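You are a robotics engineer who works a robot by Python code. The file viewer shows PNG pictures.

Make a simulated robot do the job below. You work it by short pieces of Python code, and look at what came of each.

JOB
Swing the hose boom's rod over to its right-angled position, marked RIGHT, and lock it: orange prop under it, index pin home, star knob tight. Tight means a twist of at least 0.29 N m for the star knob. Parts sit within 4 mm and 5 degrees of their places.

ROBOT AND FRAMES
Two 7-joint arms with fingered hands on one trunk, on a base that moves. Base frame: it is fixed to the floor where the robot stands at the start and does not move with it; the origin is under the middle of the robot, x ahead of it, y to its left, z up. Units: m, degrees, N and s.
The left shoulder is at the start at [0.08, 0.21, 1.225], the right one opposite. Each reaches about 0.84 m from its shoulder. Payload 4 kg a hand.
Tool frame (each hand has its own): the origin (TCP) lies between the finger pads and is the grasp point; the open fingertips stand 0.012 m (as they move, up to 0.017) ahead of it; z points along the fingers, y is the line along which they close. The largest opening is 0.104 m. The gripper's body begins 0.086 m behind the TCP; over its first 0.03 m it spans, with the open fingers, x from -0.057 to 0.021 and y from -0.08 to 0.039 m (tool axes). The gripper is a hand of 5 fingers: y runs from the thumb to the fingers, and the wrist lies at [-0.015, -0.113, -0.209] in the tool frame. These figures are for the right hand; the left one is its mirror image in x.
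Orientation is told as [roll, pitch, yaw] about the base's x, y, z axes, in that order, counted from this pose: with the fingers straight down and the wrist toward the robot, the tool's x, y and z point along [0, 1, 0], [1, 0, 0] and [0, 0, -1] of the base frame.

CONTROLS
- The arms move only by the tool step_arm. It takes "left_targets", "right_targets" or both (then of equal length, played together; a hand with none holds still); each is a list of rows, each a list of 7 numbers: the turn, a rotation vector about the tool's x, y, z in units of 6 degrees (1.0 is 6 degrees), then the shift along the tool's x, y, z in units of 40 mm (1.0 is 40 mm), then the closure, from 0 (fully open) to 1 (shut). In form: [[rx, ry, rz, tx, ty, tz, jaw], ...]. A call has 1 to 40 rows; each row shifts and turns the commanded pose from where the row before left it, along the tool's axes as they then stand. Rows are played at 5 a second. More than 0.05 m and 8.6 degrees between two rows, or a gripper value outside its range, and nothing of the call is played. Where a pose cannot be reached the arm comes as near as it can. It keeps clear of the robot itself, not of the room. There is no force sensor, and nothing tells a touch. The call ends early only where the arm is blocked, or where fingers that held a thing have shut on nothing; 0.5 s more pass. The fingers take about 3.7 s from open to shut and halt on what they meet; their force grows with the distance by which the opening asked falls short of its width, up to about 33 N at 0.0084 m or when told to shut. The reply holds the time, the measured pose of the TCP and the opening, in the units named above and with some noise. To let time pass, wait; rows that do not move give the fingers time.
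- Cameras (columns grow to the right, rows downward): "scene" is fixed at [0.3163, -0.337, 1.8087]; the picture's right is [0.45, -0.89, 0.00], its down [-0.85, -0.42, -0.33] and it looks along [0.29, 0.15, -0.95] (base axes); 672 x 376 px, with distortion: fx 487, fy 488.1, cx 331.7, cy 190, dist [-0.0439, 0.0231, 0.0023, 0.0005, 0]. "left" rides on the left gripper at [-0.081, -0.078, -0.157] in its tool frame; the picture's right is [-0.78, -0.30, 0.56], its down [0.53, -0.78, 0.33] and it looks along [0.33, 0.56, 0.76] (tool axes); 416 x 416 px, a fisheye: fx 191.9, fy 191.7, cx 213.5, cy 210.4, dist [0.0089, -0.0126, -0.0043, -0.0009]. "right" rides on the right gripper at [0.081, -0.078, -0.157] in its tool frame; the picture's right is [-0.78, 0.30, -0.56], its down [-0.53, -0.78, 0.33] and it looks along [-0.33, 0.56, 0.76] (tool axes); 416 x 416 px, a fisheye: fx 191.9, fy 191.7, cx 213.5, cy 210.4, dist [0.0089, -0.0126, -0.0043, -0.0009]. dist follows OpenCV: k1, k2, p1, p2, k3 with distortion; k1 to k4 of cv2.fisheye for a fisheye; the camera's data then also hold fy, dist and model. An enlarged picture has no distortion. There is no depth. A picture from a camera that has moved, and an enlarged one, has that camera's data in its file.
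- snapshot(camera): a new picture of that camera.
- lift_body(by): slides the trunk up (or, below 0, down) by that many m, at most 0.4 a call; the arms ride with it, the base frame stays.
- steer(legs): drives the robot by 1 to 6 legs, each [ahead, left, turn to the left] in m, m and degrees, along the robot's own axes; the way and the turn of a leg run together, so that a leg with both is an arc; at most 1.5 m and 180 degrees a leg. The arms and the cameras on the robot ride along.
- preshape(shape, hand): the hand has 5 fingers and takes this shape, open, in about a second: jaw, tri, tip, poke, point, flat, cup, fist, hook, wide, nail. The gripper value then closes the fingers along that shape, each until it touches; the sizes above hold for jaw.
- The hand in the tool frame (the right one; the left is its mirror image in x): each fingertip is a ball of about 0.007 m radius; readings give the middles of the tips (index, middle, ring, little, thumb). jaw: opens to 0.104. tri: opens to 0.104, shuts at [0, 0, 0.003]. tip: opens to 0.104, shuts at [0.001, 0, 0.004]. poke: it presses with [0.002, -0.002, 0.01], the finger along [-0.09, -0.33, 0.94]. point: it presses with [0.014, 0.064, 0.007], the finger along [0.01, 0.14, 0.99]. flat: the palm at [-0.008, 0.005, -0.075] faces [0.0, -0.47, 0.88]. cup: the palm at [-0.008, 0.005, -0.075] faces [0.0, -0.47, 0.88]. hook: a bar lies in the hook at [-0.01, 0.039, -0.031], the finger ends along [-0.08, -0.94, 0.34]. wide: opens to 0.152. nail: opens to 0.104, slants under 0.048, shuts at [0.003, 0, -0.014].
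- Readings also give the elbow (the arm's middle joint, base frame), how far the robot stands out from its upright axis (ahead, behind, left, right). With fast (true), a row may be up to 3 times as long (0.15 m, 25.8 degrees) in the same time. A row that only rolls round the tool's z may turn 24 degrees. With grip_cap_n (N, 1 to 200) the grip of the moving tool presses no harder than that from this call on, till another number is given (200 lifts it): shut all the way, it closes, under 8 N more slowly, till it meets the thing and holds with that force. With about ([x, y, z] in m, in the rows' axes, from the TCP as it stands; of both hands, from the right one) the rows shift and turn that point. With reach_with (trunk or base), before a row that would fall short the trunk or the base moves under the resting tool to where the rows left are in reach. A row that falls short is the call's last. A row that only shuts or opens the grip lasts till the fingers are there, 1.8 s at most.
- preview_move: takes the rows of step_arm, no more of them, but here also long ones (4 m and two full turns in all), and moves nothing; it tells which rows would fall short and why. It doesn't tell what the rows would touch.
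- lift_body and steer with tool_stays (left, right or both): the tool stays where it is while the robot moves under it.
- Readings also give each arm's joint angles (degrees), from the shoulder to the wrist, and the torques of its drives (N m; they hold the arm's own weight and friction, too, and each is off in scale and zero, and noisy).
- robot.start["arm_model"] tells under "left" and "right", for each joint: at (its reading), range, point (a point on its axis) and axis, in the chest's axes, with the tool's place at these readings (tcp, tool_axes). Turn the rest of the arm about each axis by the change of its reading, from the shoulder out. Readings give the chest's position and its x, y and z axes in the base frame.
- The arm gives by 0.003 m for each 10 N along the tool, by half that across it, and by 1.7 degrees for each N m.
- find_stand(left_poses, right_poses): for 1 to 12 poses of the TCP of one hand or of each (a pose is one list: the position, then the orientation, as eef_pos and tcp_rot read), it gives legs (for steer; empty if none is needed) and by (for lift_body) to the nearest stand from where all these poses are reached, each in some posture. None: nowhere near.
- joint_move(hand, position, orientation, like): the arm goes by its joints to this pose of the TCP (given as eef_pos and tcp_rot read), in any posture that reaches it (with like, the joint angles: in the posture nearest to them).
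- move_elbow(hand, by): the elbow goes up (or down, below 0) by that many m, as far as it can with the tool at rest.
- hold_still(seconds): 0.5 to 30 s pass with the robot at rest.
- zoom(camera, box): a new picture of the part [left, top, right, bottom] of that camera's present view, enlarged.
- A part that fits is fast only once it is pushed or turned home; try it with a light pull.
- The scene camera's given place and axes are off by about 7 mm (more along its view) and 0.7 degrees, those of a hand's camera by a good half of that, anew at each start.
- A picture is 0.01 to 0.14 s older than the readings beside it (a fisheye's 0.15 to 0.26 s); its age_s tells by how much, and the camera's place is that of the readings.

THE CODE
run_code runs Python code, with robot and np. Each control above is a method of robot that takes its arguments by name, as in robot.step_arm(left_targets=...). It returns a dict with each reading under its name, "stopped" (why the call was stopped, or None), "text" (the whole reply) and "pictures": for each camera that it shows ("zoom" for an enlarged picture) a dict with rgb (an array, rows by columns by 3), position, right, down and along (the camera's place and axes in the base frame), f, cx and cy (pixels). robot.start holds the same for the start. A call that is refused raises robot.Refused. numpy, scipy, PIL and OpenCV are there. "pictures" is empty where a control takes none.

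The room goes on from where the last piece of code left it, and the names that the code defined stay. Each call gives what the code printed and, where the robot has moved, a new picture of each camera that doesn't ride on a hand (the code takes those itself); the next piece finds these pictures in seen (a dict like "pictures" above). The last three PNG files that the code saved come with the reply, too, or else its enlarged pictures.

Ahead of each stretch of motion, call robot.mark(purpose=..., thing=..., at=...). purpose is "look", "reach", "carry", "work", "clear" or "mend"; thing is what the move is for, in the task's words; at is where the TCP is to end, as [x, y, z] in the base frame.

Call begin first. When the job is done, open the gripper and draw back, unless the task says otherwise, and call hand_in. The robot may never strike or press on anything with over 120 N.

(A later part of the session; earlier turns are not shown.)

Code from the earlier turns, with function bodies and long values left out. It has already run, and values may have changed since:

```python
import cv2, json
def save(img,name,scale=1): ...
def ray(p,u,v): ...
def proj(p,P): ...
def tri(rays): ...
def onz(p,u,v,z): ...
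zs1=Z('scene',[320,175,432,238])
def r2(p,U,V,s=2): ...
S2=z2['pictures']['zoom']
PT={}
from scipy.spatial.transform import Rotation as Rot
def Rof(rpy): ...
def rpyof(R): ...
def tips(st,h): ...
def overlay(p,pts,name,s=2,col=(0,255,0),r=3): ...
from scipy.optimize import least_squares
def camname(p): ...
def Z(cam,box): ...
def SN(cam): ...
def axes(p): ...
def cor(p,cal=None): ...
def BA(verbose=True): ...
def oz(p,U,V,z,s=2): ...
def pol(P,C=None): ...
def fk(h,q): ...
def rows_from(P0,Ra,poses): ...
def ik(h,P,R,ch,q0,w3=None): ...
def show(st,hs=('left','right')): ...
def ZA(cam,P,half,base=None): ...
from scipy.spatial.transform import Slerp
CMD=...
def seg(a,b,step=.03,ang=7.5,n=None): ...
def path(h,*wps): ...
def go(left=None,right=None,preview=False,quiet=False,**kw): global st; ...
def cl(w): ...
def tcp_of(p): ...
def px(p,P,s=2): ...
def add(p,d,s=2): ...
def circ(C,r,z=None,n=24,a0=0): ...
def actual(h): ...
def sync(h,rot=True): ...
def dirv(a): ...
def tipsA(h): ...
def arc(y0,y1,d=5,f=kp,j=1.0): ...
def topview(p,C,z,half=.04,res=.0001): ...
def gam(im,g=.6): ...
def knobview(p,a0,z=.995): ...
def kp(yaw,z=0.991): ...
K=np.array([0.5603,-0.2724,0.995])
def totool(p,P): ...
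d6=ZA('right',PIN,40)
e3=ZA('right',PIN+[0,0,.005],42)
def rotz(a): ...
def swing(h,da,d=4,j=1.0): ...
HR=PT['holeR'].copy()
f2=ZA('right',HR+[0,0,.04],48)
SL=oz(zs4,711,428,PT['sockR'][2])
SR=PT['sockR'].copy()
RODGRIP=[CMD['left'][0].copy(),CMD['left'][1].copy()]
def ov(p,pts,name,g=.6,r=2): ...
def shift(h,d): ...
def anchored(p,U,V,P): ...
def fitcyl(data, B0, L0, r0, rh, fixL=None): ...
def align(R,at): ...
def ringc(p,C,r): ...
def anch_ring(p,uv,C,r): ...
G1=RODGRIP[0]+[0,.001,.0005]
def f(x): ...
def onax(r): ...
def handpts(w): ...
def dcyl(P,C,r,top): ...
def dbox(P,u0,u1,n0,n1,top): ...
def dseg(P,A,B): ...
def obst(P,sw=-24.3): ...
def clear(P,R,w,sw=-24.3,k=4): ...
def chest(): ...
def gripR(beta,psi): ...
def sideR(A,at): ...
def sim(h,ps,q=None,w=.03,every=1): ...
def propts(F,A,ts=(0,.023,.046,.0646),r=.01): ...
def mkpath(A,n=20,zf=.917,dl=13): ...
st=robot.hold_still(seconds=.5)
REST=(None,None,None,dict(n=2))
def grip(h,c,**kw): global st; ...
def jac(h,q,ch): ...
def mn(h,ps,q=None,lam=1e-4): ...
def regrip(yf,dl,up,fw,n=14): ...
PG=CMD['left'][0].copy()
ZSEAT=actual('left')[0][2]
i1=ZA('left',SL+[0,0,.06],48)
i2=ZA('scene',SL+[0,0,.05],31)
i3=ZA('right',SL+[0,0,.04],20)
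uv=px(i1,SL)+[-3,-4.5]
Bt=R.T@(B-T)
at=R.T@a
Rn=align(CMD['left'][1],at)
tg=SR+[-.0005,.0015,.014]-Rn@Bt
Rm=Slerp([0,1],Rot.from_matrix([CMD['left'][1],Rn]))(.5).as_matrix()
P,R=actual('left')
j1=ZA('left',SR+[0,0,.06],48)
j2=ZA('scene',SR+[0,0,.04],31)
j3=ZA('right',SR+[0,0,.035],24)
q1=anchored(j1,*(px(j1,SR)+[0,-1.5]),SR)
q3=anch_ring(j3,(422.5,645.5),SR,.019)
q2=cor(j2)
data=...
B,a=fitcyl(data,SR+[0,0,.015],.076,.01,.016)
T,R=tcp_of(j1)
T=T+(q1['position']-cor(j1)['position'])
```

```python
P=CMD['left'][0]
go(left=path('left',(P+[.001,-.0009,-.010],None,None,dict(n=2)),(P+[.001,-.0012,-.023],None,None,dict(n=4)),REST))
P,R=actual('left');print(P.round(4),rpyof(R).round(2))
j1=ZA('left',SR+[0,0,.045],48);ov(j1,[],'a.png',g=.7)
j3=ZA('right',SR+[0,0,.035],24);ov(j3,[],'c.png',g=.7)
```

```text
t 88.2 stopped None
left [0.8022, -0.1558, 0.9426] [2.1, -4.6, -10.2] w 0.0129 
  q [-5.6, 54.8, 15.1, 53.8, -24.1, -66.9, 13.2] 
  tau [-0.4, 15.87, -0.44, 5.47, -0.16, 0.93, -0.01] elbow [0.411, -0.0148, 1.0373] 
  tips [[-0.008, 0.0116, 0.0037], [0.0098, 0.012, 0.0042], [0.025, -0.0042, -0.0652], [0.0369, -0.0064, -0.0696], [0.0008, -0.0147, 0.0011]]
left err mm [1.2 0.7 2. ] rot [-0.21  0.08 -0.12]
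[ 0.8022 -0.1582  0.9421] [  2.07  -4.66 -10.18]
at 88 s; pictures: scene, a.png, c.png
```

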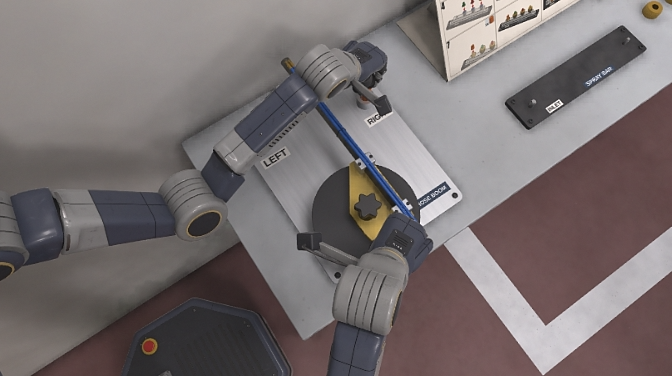

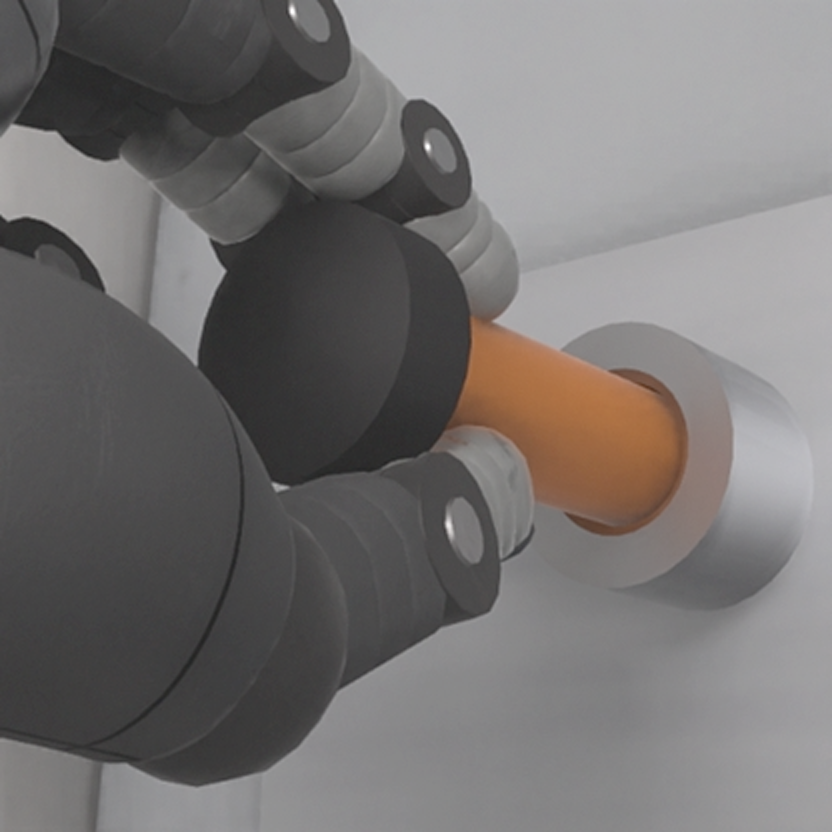

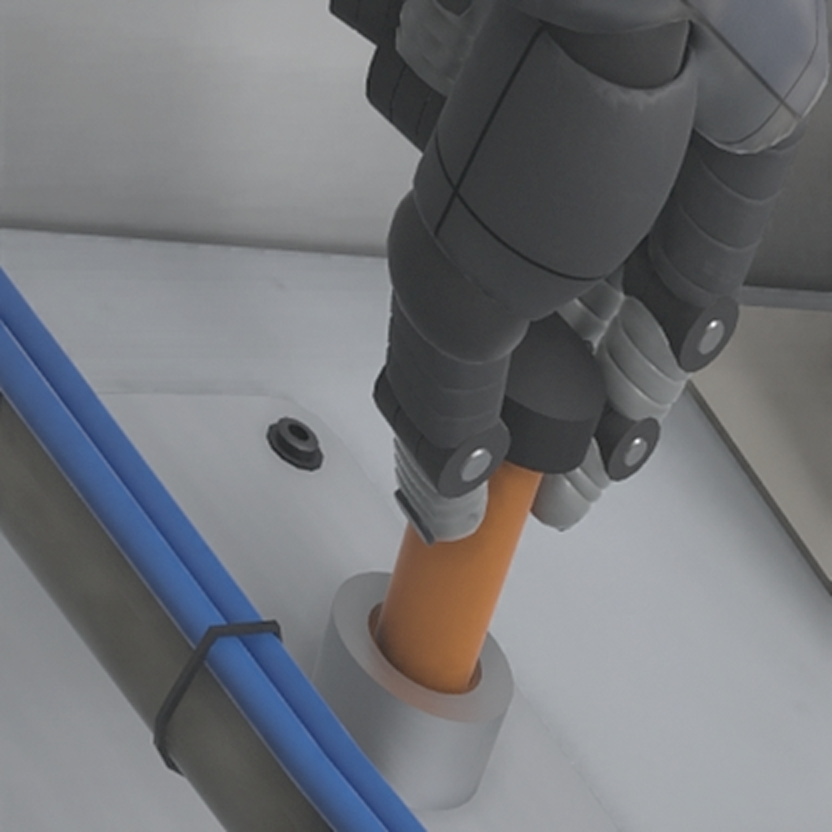

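```python
go(left=path('left',(CMD['left'][0]+[-.0002,0,-.0185],None,None,dict(n=5))))
robot.mark(purpose="clear",thing="orange prop",at=list(CMD['left'][0]+[0,0,.06]))
grip('left',cl(.056))
P,R=actual('left');print(P.round(4),rpyof(R).round(2))
j1=ZA('left',SR+[0,0,.035],52);ov(j1,circ(SR,.016,.949)+circ(SR,.019),'a.png',g=.7)
j3=ZA('right',SR+[0,0,.035],24);ov(j3,circ(SR,.016,.949)+circ(SR,.019),'c.png',g=.7)
print([round(float(np.hypot(*(t-SR)[:2])),4) for t in tipsA('left')],clear(P,R,.056))
```

```text
t 89.5 stopped None
left [0.8029, -0.1567, 0.9251] [2.0, -4.7, -10.1] w 0.0134 
  q [-5.4, 53.7, 15.1, 52.3, -24.1, -64.4, 14.0] 
  tau [-0.02, 15.93, 0.2, 4.99, -0.11, 0.81, -0.02] elbow [0.4085, -0.0138, 1.0327] 
  tips [[-0.0079, 0.0113, 0.0024], [0.0098, 0.012, 0.0042], [0.025, -0.0042, -0.0652], [0.0369, -0.0064, -0.0696], [0.0007, -0.0156, 0.002]]
left err mm [ 2.1 -0.2  3. ] rot [-0.32 -0.01 -0.03]
t 91.3 stopped None
left [0.8029, -0.1567, 0.9249] [2.0, -4.7, -10.1] w 0.0548 
  q [-5.4, 53.7, 15.1, 52.3, -24.1, -64.4, 14.0] 
  tau [-0.18, 15.7, -0.15, 5.43, -0.18, 0.9, -0.01] elbow [0.4085, -0.0138, 1.0327] 
  tips [[-0.0084, 0.0341, 0.0038], [0.0084, 0.0353, 0.0045], [0.0254, -0.0066, -0.0566], [0.036, -0.0075, -0.0623], [0.001, -0.0358, 0.0021]]
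[ 0.8036 -0.1568  0.9236] [  2.12  -4.54 -10.24]
[0.0362, 0.0369, 0.0245, 0.0347, 0.0349] [(18, 'ttip', 'sR'), (24, 'ftip', 'sR'), (24, 'ftip', 'sR'), (35, 'tip2', 'sR')]
at 91 s; pictures: scene, a.png, c.png
```

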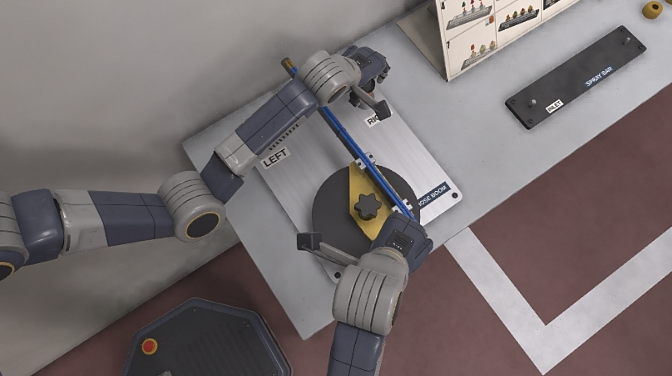

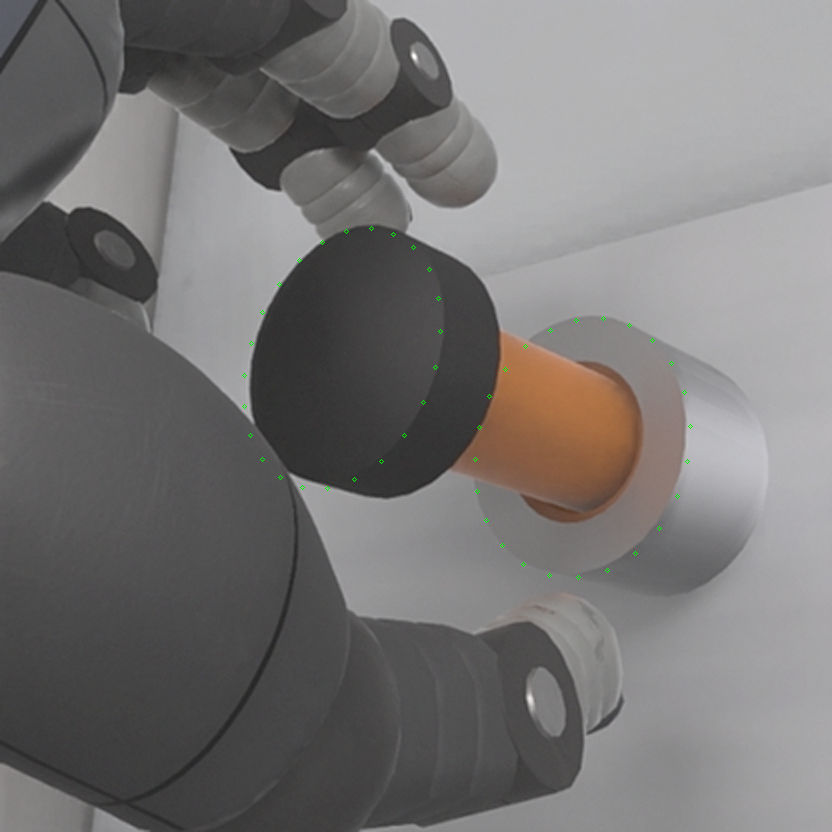

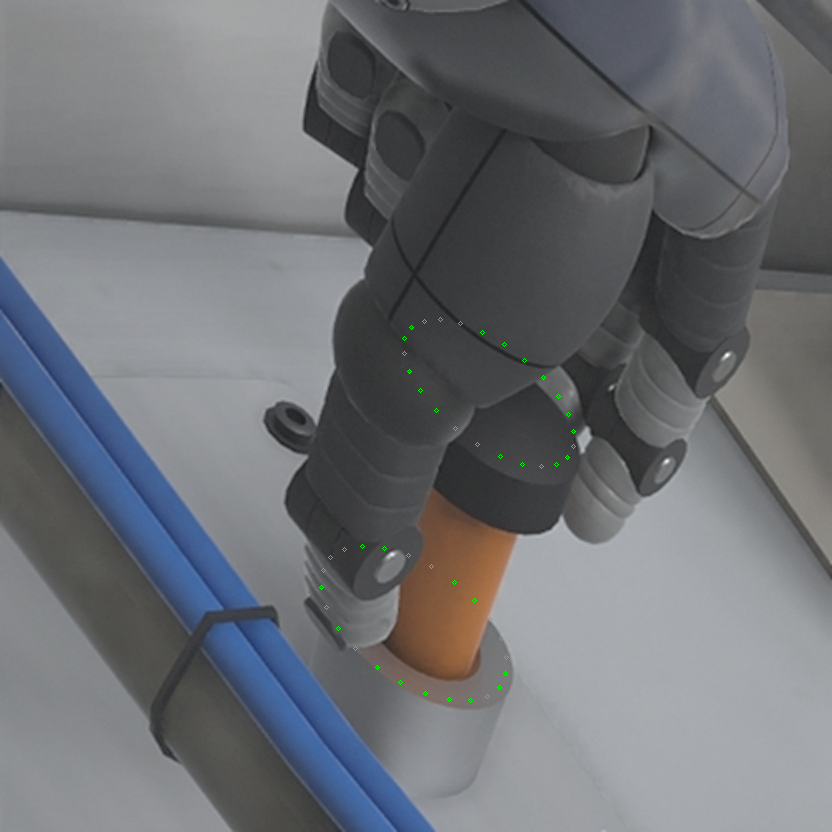

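```python
CMD['left'][0]=np.array([.8028,-.1567,.9243])
robot.mark(purpose="reach",thing="hose boom's rod",at=list(G1))
P=CMD['left'][0]
go(left=path('left',(P+[0,0,.056],None,None,dict(n=3)),(P+[-.015,.004,.082],None,None,dict(n=1)),(G1+[.012,-.004,.04],RODGRIP[1],cl(.05),dict(n=3)),(G1+[0,0,.024],None,cl(.044),dict(n=1)),(G1,None,cl(.04),dict(n=2)),REST))
P,R=actual('left');print(P.round(4),rpyof(R).round(2))
k1=ZA('left',G1,50);ov(k1,list(tipsA('left'))+[P+R@np.array([t,0,.003]) for t in np.arange(-.06,.05,.02)],'a.png',g=.8)
k2=ZA('scene',SR+[0,0,.03],31);ov(k2,circ(SR,.016,.949)+circ(SR,.019),'b.png')
k3=ZA('scene',[.62,-.28,.98],40);ov(k3,[K+rotz(-24.3)@(PT[c]-K) for c in('c1','c2','c3','c4')],'c.png',g=1)
```

```text
t 94.0 stopped None
left [0.696, -0.1215, 0.967] [-0.1, 0.2, -28.6] w 0.0409 
  q [-8.1, 42.7, 19.6, 84.5, -7.6, -88.3, -11.3] 
  tau [-0.12, 13.34, -0.3, 4.22, 0.22, 0.82, 0.0] elbow [0.3715, 0.0052, 0.9933] 
  tips [[-0.008, 0.0276, 0.0042], [0.0096, 0.0271, 0.0032], [0.0252, -0.0076, -0.0538], [0.0367, -0.0074, -0.0618], [-0.0001, -0.0283, 0.0022]]
left err mm [-0.1  2.  -0.7] rot [ 0.01  0.22 -0.03]
[ 0.6953 -0.1231  0.9664] [ -0.14   0.1  -28.52]
at 94 s; pictures: scene, a.png, b.png, c.png
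```

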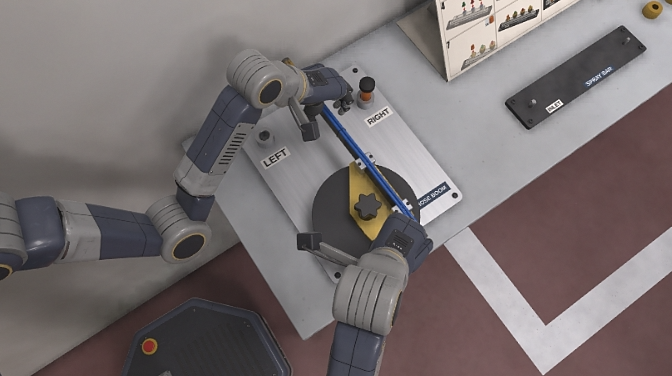

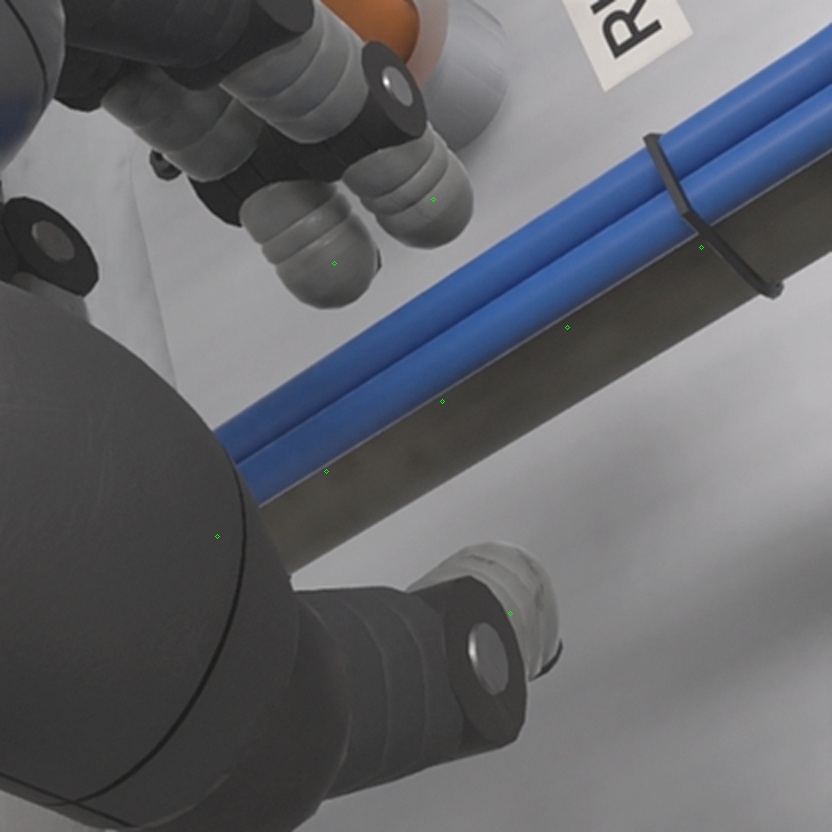

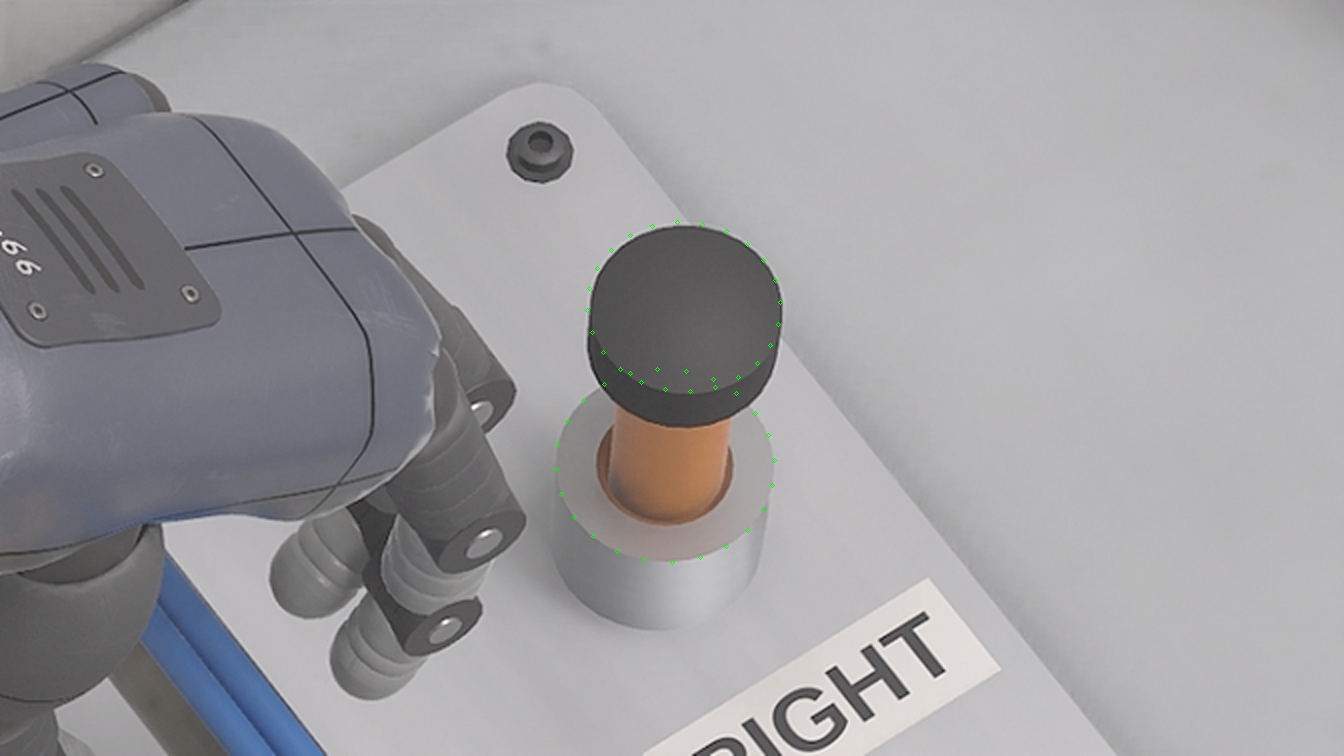

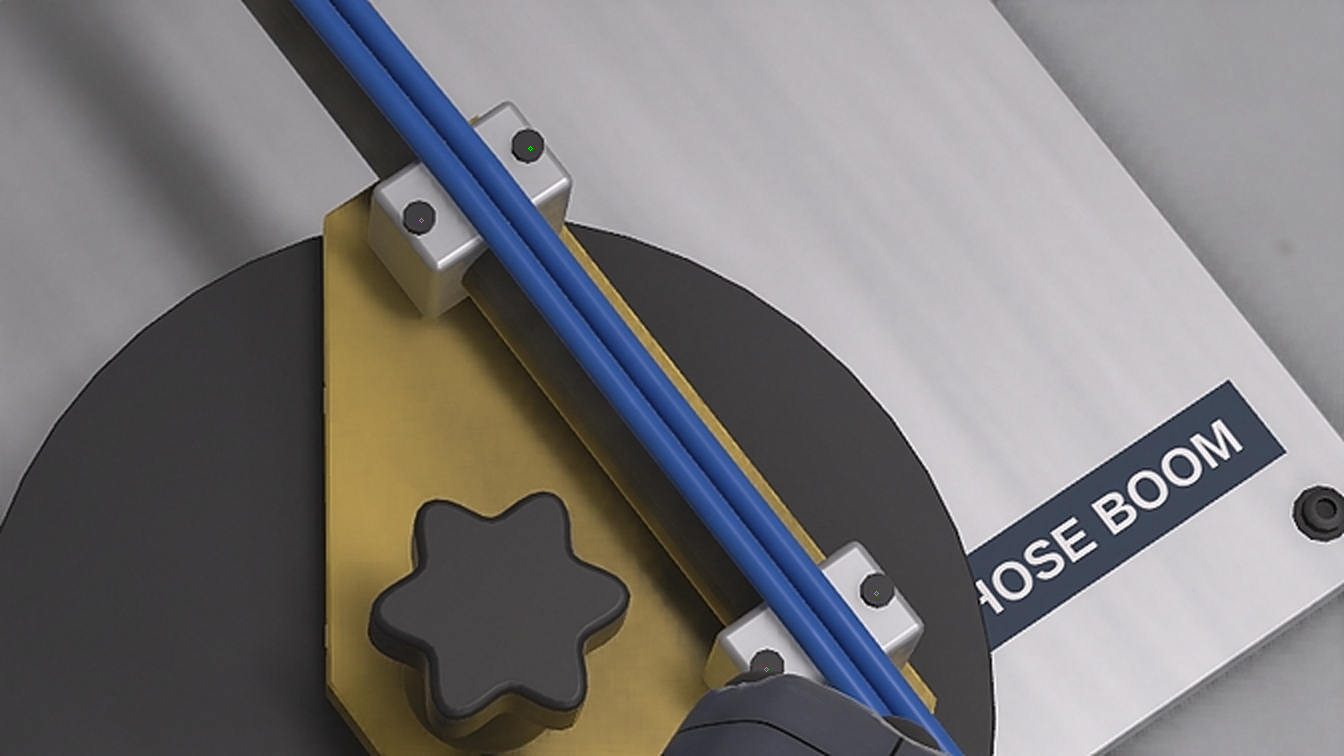

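```python
def blob(p,P,rad=9):
    u,v=proj(cor(p),P);g=cv2.cvtColor(np.ascontiguousarray(p['rgb']).astype(np.uint8),cv2.COLOR_RGB2GRAY).astype(float)
    return u,v
C0={'c1':oz(S2,258.5,82.5,.979,1),'c2':oz(S2,278.5,51,.979,1),'c3':oz(zs1,897,301,.979),'c4':oz(zs1,980,159,.979)}
def swang(p,d):
    A=np.array([C0[k][:2] for k in d]);B=np.array([oz(p,*d[k],.979)[:2] for k in d])
    a=A-A.mean(0);b=B-B.mean(0);th=np.arctan2((a[:,0]*b[:,1]-a[:,1]*b[:,0]).sum(),(a*b).sum())
    Rr=rotz(np.degrees(th))[:2,:2];return np.degrees(th),np.linalg.solve(np.eye(2)-Rr,B.mean(0)-Rr@A.mean(0))
print(swang(k3,dict(c1=(419,216),c2=(527,144),c4=(877,589))))
go(left=path('left',(shift('left',[0,.0018,-.001]),None,cl(.032)),(None,None,1.0)),grip_cap_n=18)
robot.mark(purpose="work",thing="hose boom's rod",at=list(swing('left',-26)[-1][0]))
go(left=swing('left',-21,3.5)+[swing('left',-21)[-1]])
k3=ZA('scene',[.62,-.29,.98],40);ov(k3,[K+rotz(-45)@(PT[c]-K) for c in('c1','c2','c3','c4')],'a.png',g=1)
k4=ZA('left',SR+[0,0,.05],45);ov(k4,[],'b.png')
k5=ZA('right',HR+[0,0,.03],40);ov(k5,[],'c.png',g=.8)
```

```text
(np.float64(-24.041409546472213), array([ 0.56093809, -0.27362597]))
t 96.0 stopped None
left [0.6968, -0.1236, 0.9686] [-0.2, 0.2, -28.6] w 0.0114 
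  q [-8.0, 43.1, 19.5, 84.1, -7.7, -88.2, -11.2] 
  tau [0.04, 12.73, -0.1, 4.12, 0.19, 0.79, -0.08] elbow [0.3736, 0.0023, 0.9933] 
  tips [[-0.0085, 0.0133, 0.0052], [0.0089, 0.0126, 0.0047], [0.0252, -0.0075, -0.0601], [0.0359, -0.0081, -0.0662], [0.0005, -0.017, 0.0021]]
left err mm [-0.9  0.8 -0.1] rot [-0.08  0.27 -0.03]
t 97.7 stopped None
left [0.7407, -0.1827, 0.9692] [0.0, -0.1, -49.5] w 0.0111 
  q [-3.5, 55.3, 17.5, 61.1, 3.3, -81.8, -29.5] 
  tau [-1.46, 16.09, 0.29, 5.84, 0.97, 0.67, 0.05] elbow [0.4175, -0.0094, 1.0397] 
  tips [[-0.0087, 0.0129, 0.004], [0.0089, 0.0126, 0.0047], [0.025, -0.0037, -0.066], [0.0372, -0.0065, -0.0702], [0.0005, -0.017, 0.0021]]
left err mm [-0.9  0.8  0.5] rot [-0.08 -0.06  0.07]
at 98 s; pictures: scene, a.png, b.png, c.png
```

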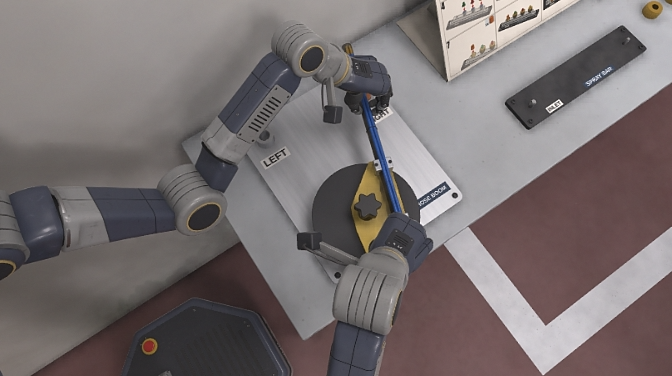

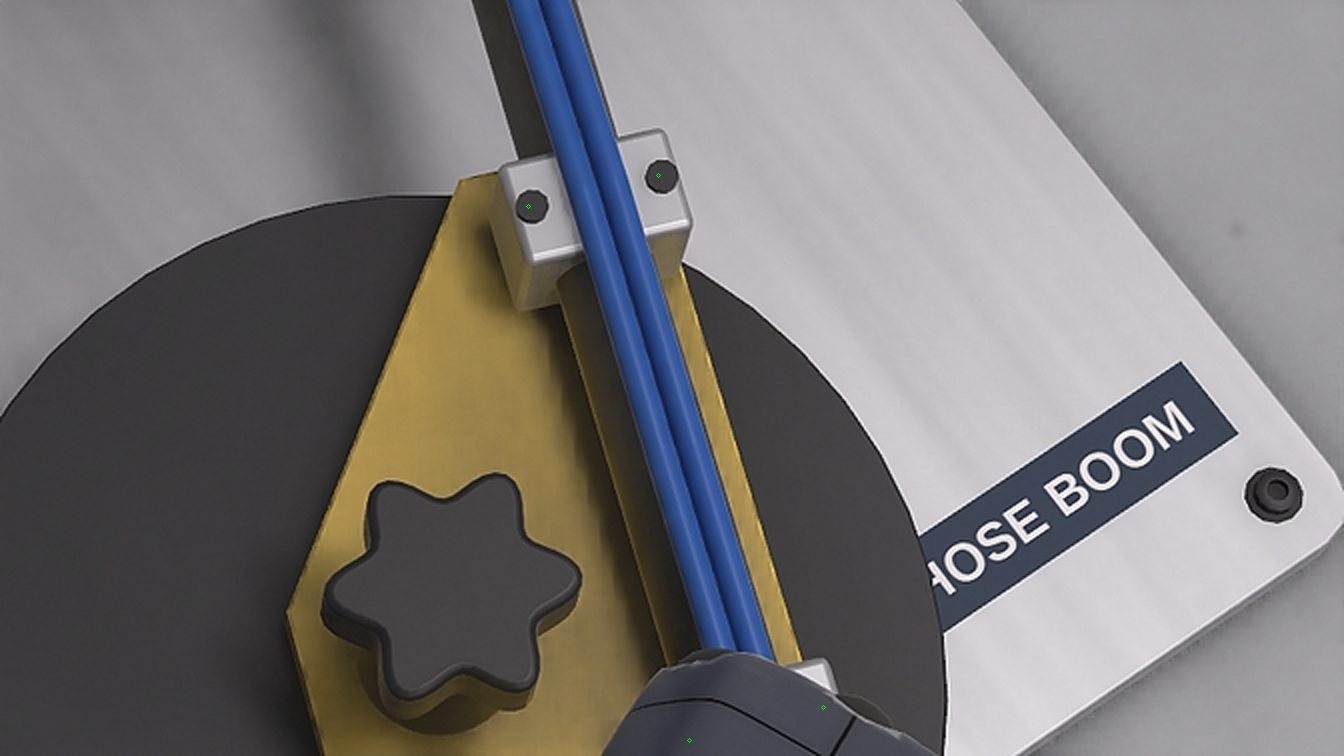

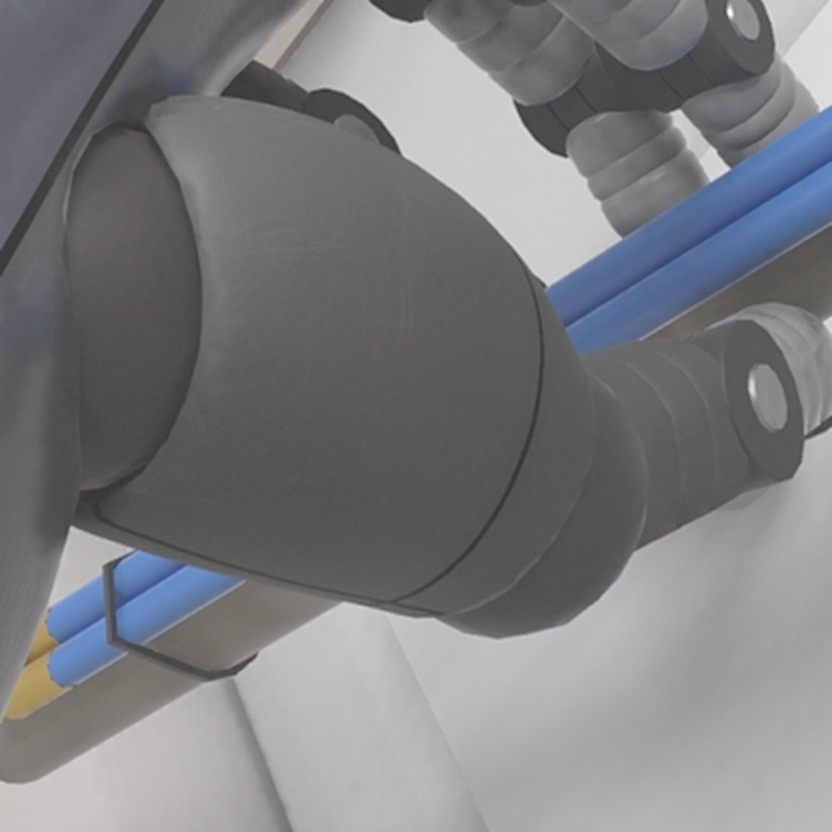

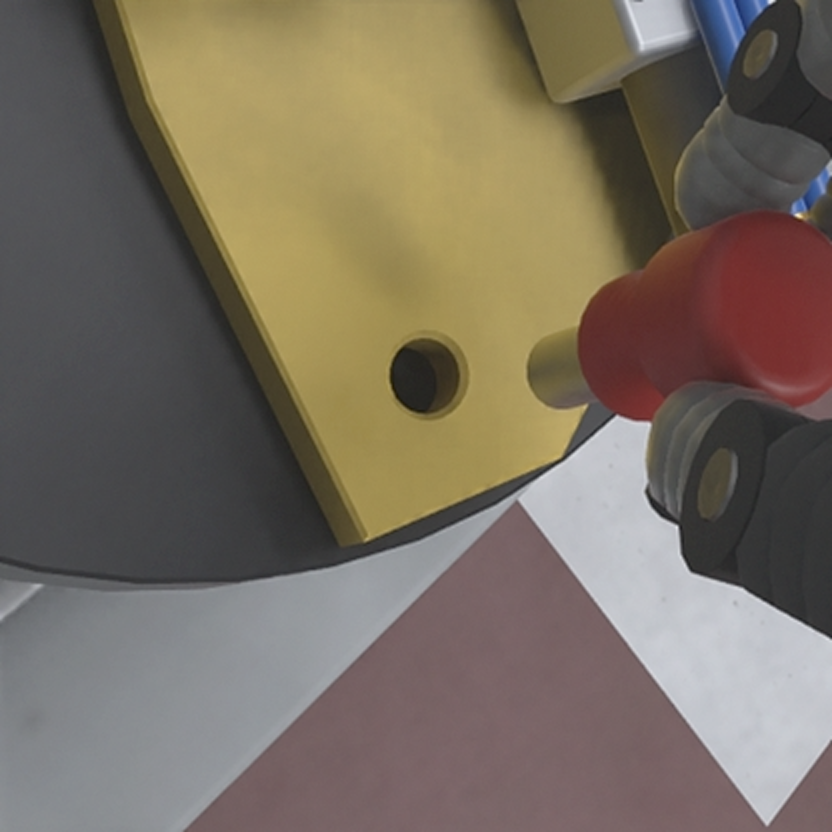

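```python
KS=np.array([.5605,-.2728,0])
def sw2(p,d): return [round(pol(oz(p,*d[k],.979),KS)[1]-pol(C0[k],KS)[1],2) for k in d],[round(1000*(pol(oz(p,*d[k],.979),KS)[0]-pol(C0[k],KS)[0]),2) for k in d]
print(sw2(k3,dict(c1=(532,206),c2=(662,176))))
Pr,Rr=actual('right');hr=oz(f2,350,406,HR[2]);print(Pr,hr,HR,tcp_of(f2)[0])
CMD['right'][0]=tcp_of(f2)[0]+(HR-hr)
pl=swing('left',-4.65,1.2)
go(left=pl+[pl[-1]]*2,right=path('right',([HR[0],HR[1]-.001,1.016],None,None,dict(n=3))))
k3=ZA('scene',[.62,-.29,.98],40);ov(k3,[K+rotz(-50)@(PT[c]-K) for c in('c1','c2','c3','c4')],'a.png',g=1)
k5=ZA('right',HR+[0,0,.045],40);ov(k5,list(tipsA('right'))+circ(HR,.0065,.9505,n=12),'c.png',g=.8)
k6=ZA('right',SR+[0,0,.05],24);ov(k6,[],'b.png',g=.7)
```

```text
([-45.6, -45.3], [-0.3, -0.5])
[ 0.50071445 -0.33251297  1.02189804] [ 0.4985863  -0.31785238  0.94088368] [ 0.49711658 -0.31894388  0.94088368] [ 0.50050333 -0.33265849  1.02171844]
t 99.0 stopped None
left [0.7479, -0.196, 0.9689] [0.0, 0.0, -53.9] w 0.0111 
  q [-2.7, 58.5, 17.0, 54.7, 5.2, -80.4, -33.4] 
  tau [-1.79, 15.08, 0.02, 4.44, 0.99, 0.42, 0.01] elbow [0.4305, -0.0118, 1.0539] 
  tips [[-0.0087, 0.0124, 0.0041], [0.0089, 0.0126, 0.003], [0.025, -0.0037, -0.066], [0.0372, -0.0065, -0.0702], [0.0005, -0.017, 0.0021]]
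right [0.4976, -0.3186, 1.0158] [0.0, 0.4, -4.8] w 0.0132 
  q [14.6, 53.4, -45.7, 94.8, 32.4, -93.0, 18.5] 
  tau [-0.78, 12.97, 3.55, 4.33, -0.04, 0.67, 0.07] elbow [0.1662, -0.4098, 1.0364] 
  tips [[0.0082, 0.0143, 0.0043], [-0.0098, 0.0125, 0.0045], [-0.0255, -0.0038, -0.0648], [-0.0374, -0.0049, -0.0706], [-0.0003, -0.0142, 0.0036]]
left err mm [-0.3  2.5  0.2] rot [-0.   -0.    0.32]
right err mm [ 0.5  1.3 -0.2] rot [0.03 0.4  0.2 ]
at 99 s; pictures: scene, a.png, c.png, b.png
```

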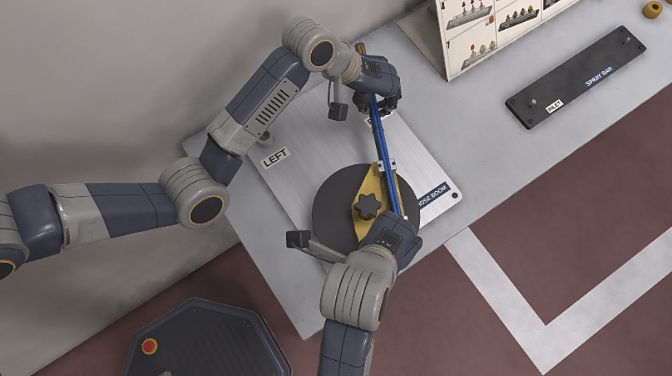

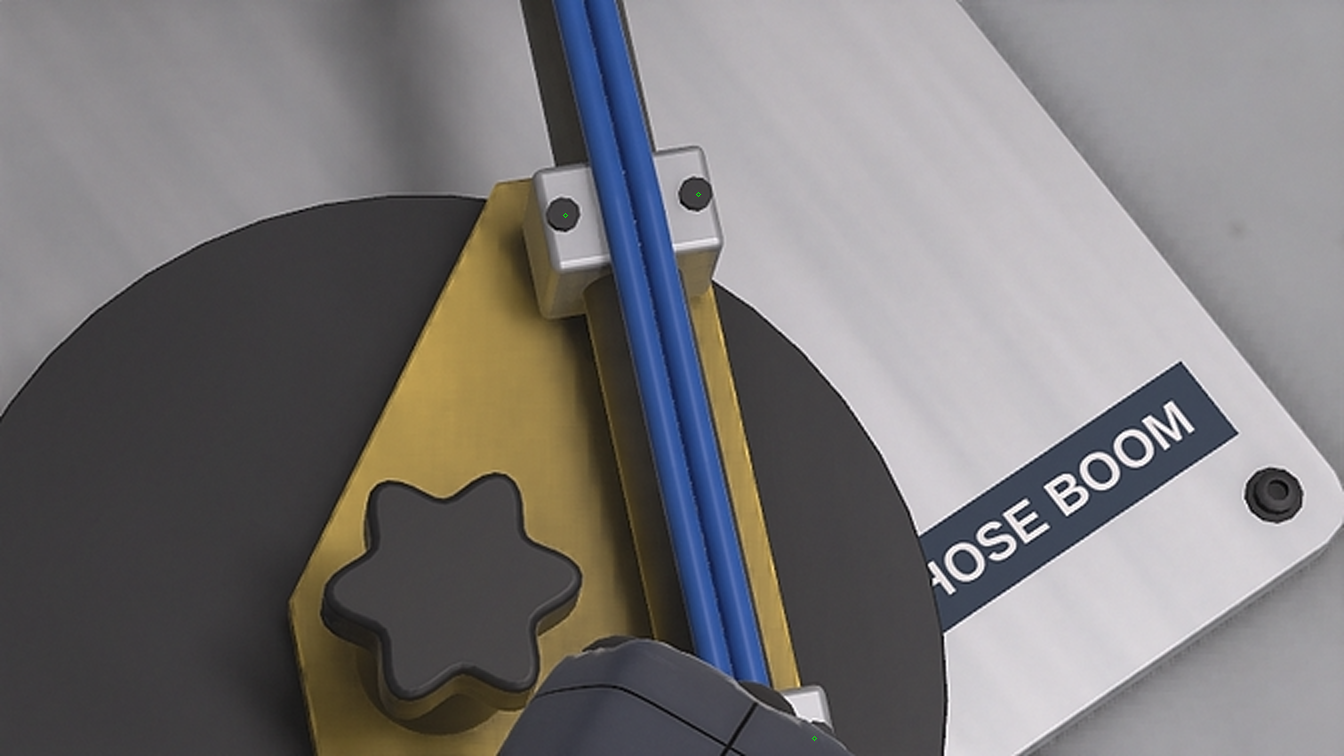

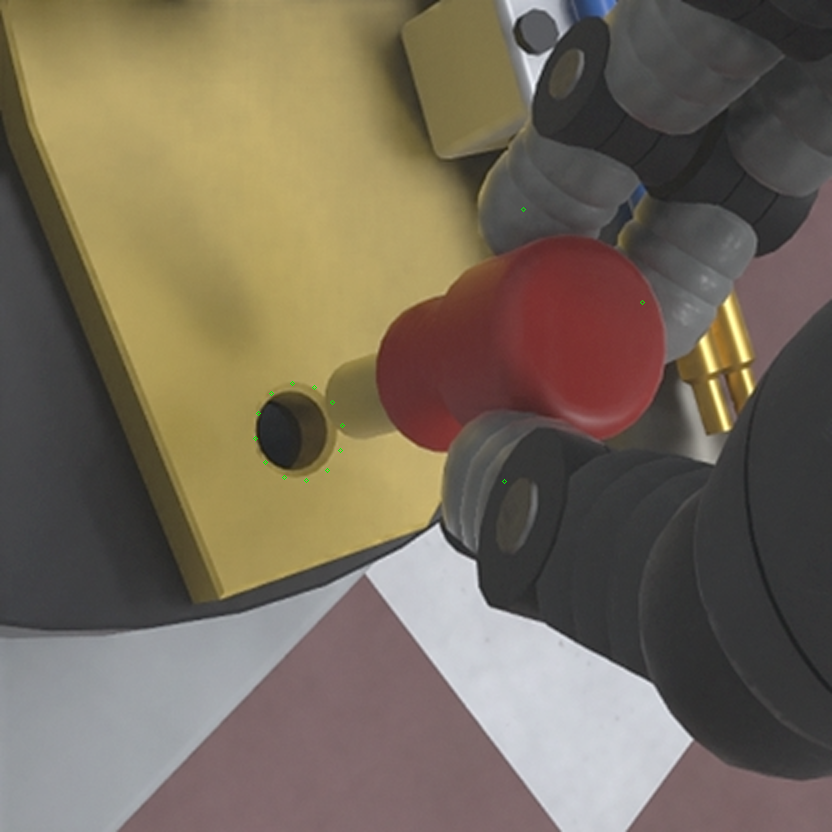

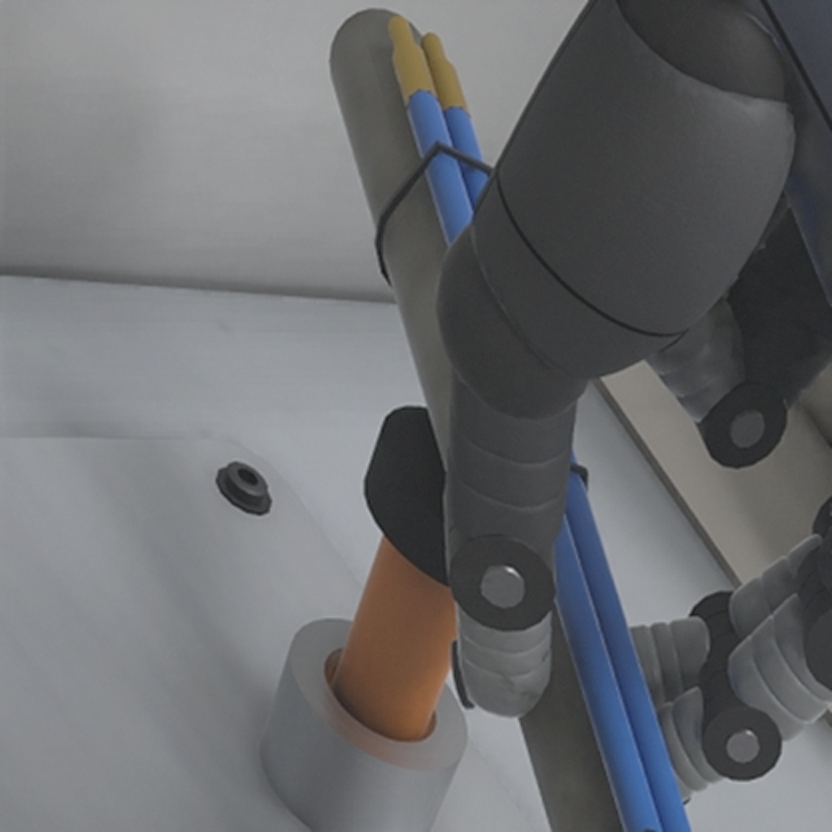

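```python
print(sw2(k3,dict(c1=(563,214),c2=(695,193))))
def circfit(p,uvs,zt,r=None):
    T,R=tcp_of(p);pts=[]
    for uv in uvs:
        o,d=r2(cor(p),*uv);o=R.T@(o-T);d=R.T@d;pts.append((o+d*(zt-o[2])/d[2])[:2])
    pts=np.array(pts)
    s=least_squares(lambda x:1000*(np.linalg.norm(pts-x[:2],axis=1)-(r or x[2])),[0,0,.008],x_scale=.001)
    return (s.x*1000).round(1)
print('d6',circfit(d6,[(400,281),(460,300),(497,355),(507,410),(485,468)],-.002,.011),circfit(d6,[(270,353),(235,375),(215,425),(232,480),(280,510)],.0255),circfit(d6,[(270,353),(235,375),(215,425),(232,480),(280,510)],.0255,.009))
for nm,p,hd,co,tp in[('e3',e3,[(575,243),(630,265),(660,320),(662,370),(635,420)],[(445,309),(408,330),(391,378),(410,430),(450,455)],[(352,382),(341,410),(352,437),(375,448)]),
  ('k5',k5,[(572,236),(630,258),(661,315),(662,370),(635,420)],[(432,298),(395,322),(377,372),(395,424),(440,451)],[(337,370),(325,398),(337,427),(360,438)])]:
    print(nm,circfit(p,hd,-.002,.011),circfit(p,co,.0255,.009),[circfit(p,tp,z,.005) for z in(.045,.05,.055)])
hole=oz(k5,296,429,.9505);print(hole,totool(k5,hole)*1000,rpyof(tcp_of(k5)[1]))
hole0=oz(e3,334,425,.9505);print(hole0,totool(e3,hole0)*1000)
```

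```text
([-49.9, -49.5], [-0.4, -0.7])
d6 [0.  2.5 8. ] [0.3 2.4 9. ] [0.3 2.4 8. ]
e3 [-0.1  2.7  8. ] [0.4 2.3 8. ] [array([1.2, 1.5, 8. ]), array([-0.6,  3.3,  8. ]), array([2.2, 0. , 8. ])]
k5 [-0.3  1.8  8. ] [0.5 2.  8. ] [array([1.4, 1.9, 8. ]), array([-0.4,  3.8,  8. ]), array([2.4, 0.4, 8. ])]
[ 0.49723919 -0.3184046   0.9505    ] [-0.22991179  2.36994815 67.49532077] [-0.11208077  0.47896589 -4.76316139]
[ 0.55824786 -0.35072095  0.9505    ] [-1.7878379   4.40140709 65.36908535]
at 99 s; pictures: none, as the robot has not moved
```

```python
robot.mark(purpose="carry",thing="index pin",at=[HR[0],HR[1],0.975])
Rc=CMD['right'][1];tipt=np.array([0,0,.046]);tipw=CMD['right'][0]+Rc@(tipt+[-.001,0,0])
Rn=Rc@Rot.from_euler('y',-1.4,degrees=True).as_matrix()
go(left=swing('left',-.3),right=path('right',(tipw-Rn@tipt+[0,0,-.015],Rn,None,dict(n=3)),REST))
k3=ZA('scene',[.62,-.29,.98],40);ov(k3,[K+rotz(-50)@(PT[c]-K) for c in('c1','c2','c3','c4')],'a.png',g=1)
k7=ZA('right',HR+[0,0,.03],24);ov(k7,[],'c.png',g=.8)
print(actual('right')[0])
```

```text
t 100.2 stopped None
left [0.7476, -0.1975, 0.9676] [0.0, 0.0, -54.3] w 0.0112 
  q [-2.7, 58.7, 17.0, 54.4, 5.4, -80.3, -33.7] 
  tau [-1.78, 14.84, 0.1, 4.09, 0.98, 0.25, -0.01] elbow [0.429, -0.0133, 1.0529] 
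  tips [[-0.0088, 0.0128, 0.004], [0.0089, 0.0126, 0.003], [0.025, -0.0037, -0.066], [0.0372, -0.0065, -0.0702], [0.0005, -0.017, 0.0021]]
right [0.4966, -0.3166, 1.0025] [-1.7, 0.3, -4.8] w 0.0132 
  q [14.6, 51.5, -47.5, 95.0, 29.8, -91.5, 18.4] 
  tau [-0.25, 12.13, 3.27, 4.65, -0.13, 0.77, 0.02] elbow [0.1621, -0.4045, 1.028] 
  tips [[0.0082, 0.0143, 0.0043], [-0.0098, 0.0125, 0.0045], [-0.0255, -0.0038, -0.0648], [-0.0374, -0.0049, -0.0706], [-0.0003, -0.0142, 0.0036]]
left err mm [-1.   2.  -1.1] rot [-0.   -0.    0.22]
right err mm [-0.5  3.2  1.5] rot [-0.27  0.32  0.2 ]
[ 0.49781146 -0.31679672  1.00121962]
at 100 s; pictures: scene, a.png, c.png
```

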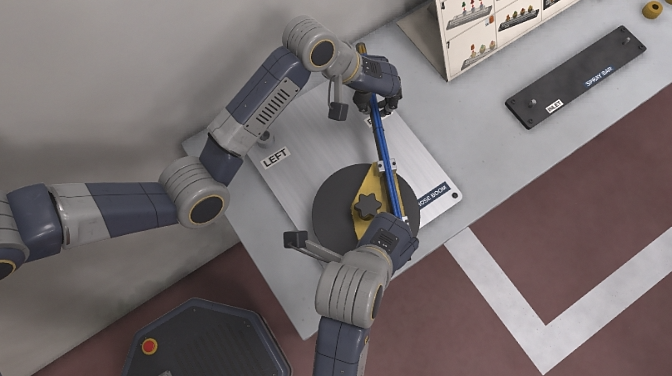

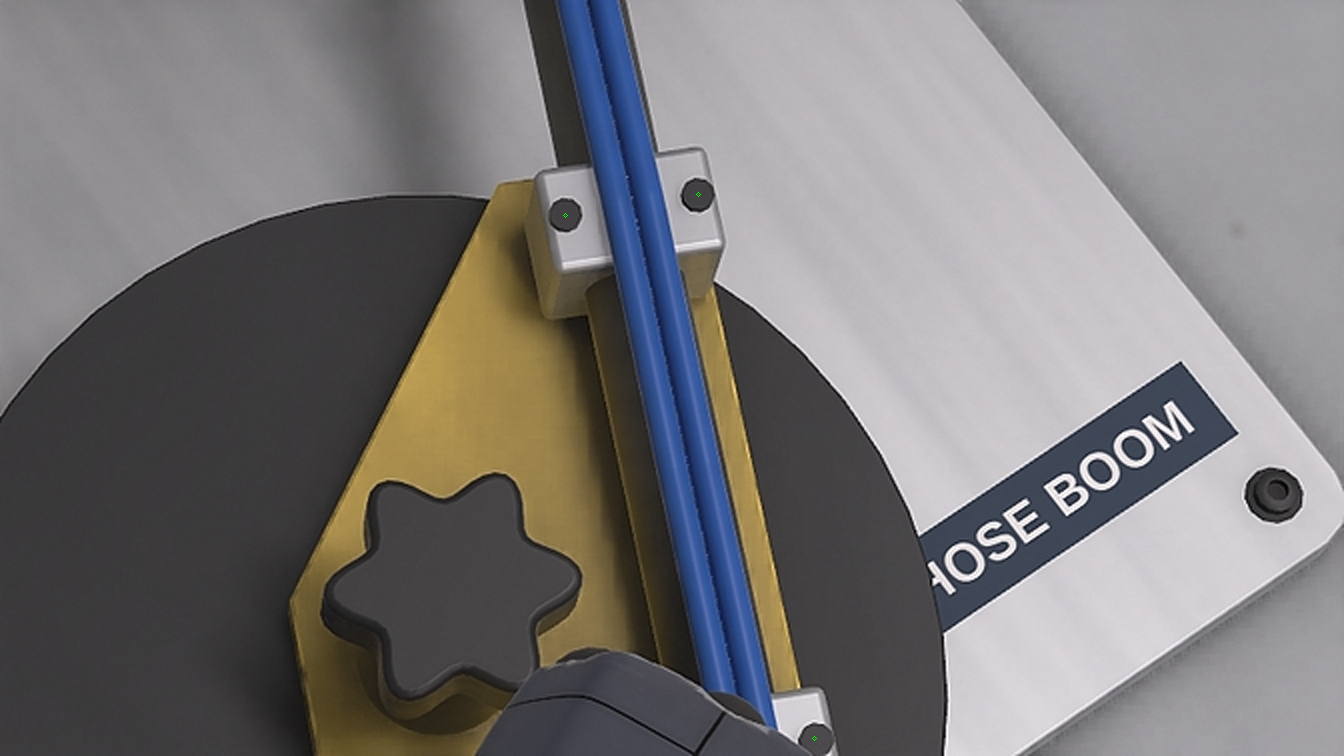

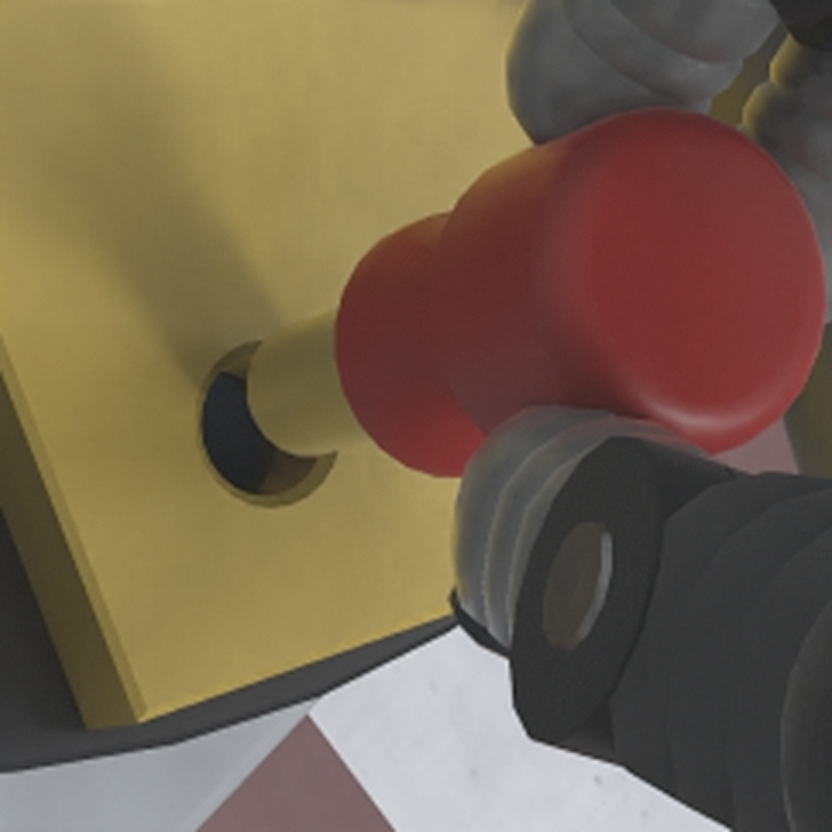

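```python
T,R=tcp_of(k7)
for zt in(.050,.0515,.053):
    o,d=r2(cor(k7),269,423);o=R.T@(o-T);d=R.T@d;print(zt,(o+d*(zt-o[2])/d[2])*1000)
print(circfit(k7,[(440,213),(370,255),(335,340),(365,430),(440,477)],.0255,.009),[circfit(k7,[(265,343),(247,390),(265,440),(305,458)],z,.005) for z in(.044,.046,.048)],circfit(k7,[(670,108),(770,150),(820,240),(815,340),(770,420)],-.002,.011))
```

```text
0.05 [ 1.37160586 -0.25063335 50.        ]
0.0515 [ 0.7947442   0.30120035 51.5       ]
0.053 [ 0.21788254  0.85303405 53.        ]
[0.4 1.9 8. ] [array([1.7, 1.1, 8. ]), array([1. , 1.8, 8. ]), array([0.3, 2.6, 8. ])] [-0.3  2.1  8. ]
at 100 s; pictures: none, as the robot has not moved
```

```python
P=shift('right',[-.0002,-.0018,0])
go(right=path('right',(P+[0,0,-.001],None,None),(P+[0,0,-.010],None,None,dict(n=3)),REST))
k7=ZA('right',HR+[0,0,.025],24);ov(k7,[],'c.png',g=.8)
print(actual('right')[0])
```

```text
t 101.5 stopped None
right [0.497, -0.3182, 0.9929] [-1.7, 0.3, -4.8] w 0.0132 
  q [15.3, 50.1, -48.0, 95.0, 29.0, -90.3, 17.8] 
  tau [-0.5, 12.28, 3.39, 4.34, -0.08, 0.78, 0.05] elbow [0.1575, -0.4051, 1.0231] 
  tips [[0.0082, 0.0143, 0.0043], [-0.0098, 0.0125, 0.0045], [-0.0255, -0.0038, -0.0648], [-0.0374, -0.0049, -0.0706], [-0.0003, -0.0142, 0.0036]]
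right err mm [1.7 1.7 1.9] rot [-0.27  0.32  0.2 ]
[ 0.49516972 -0.31752584  0.99293603]
at 102 s; pictures: scene, c.png
```

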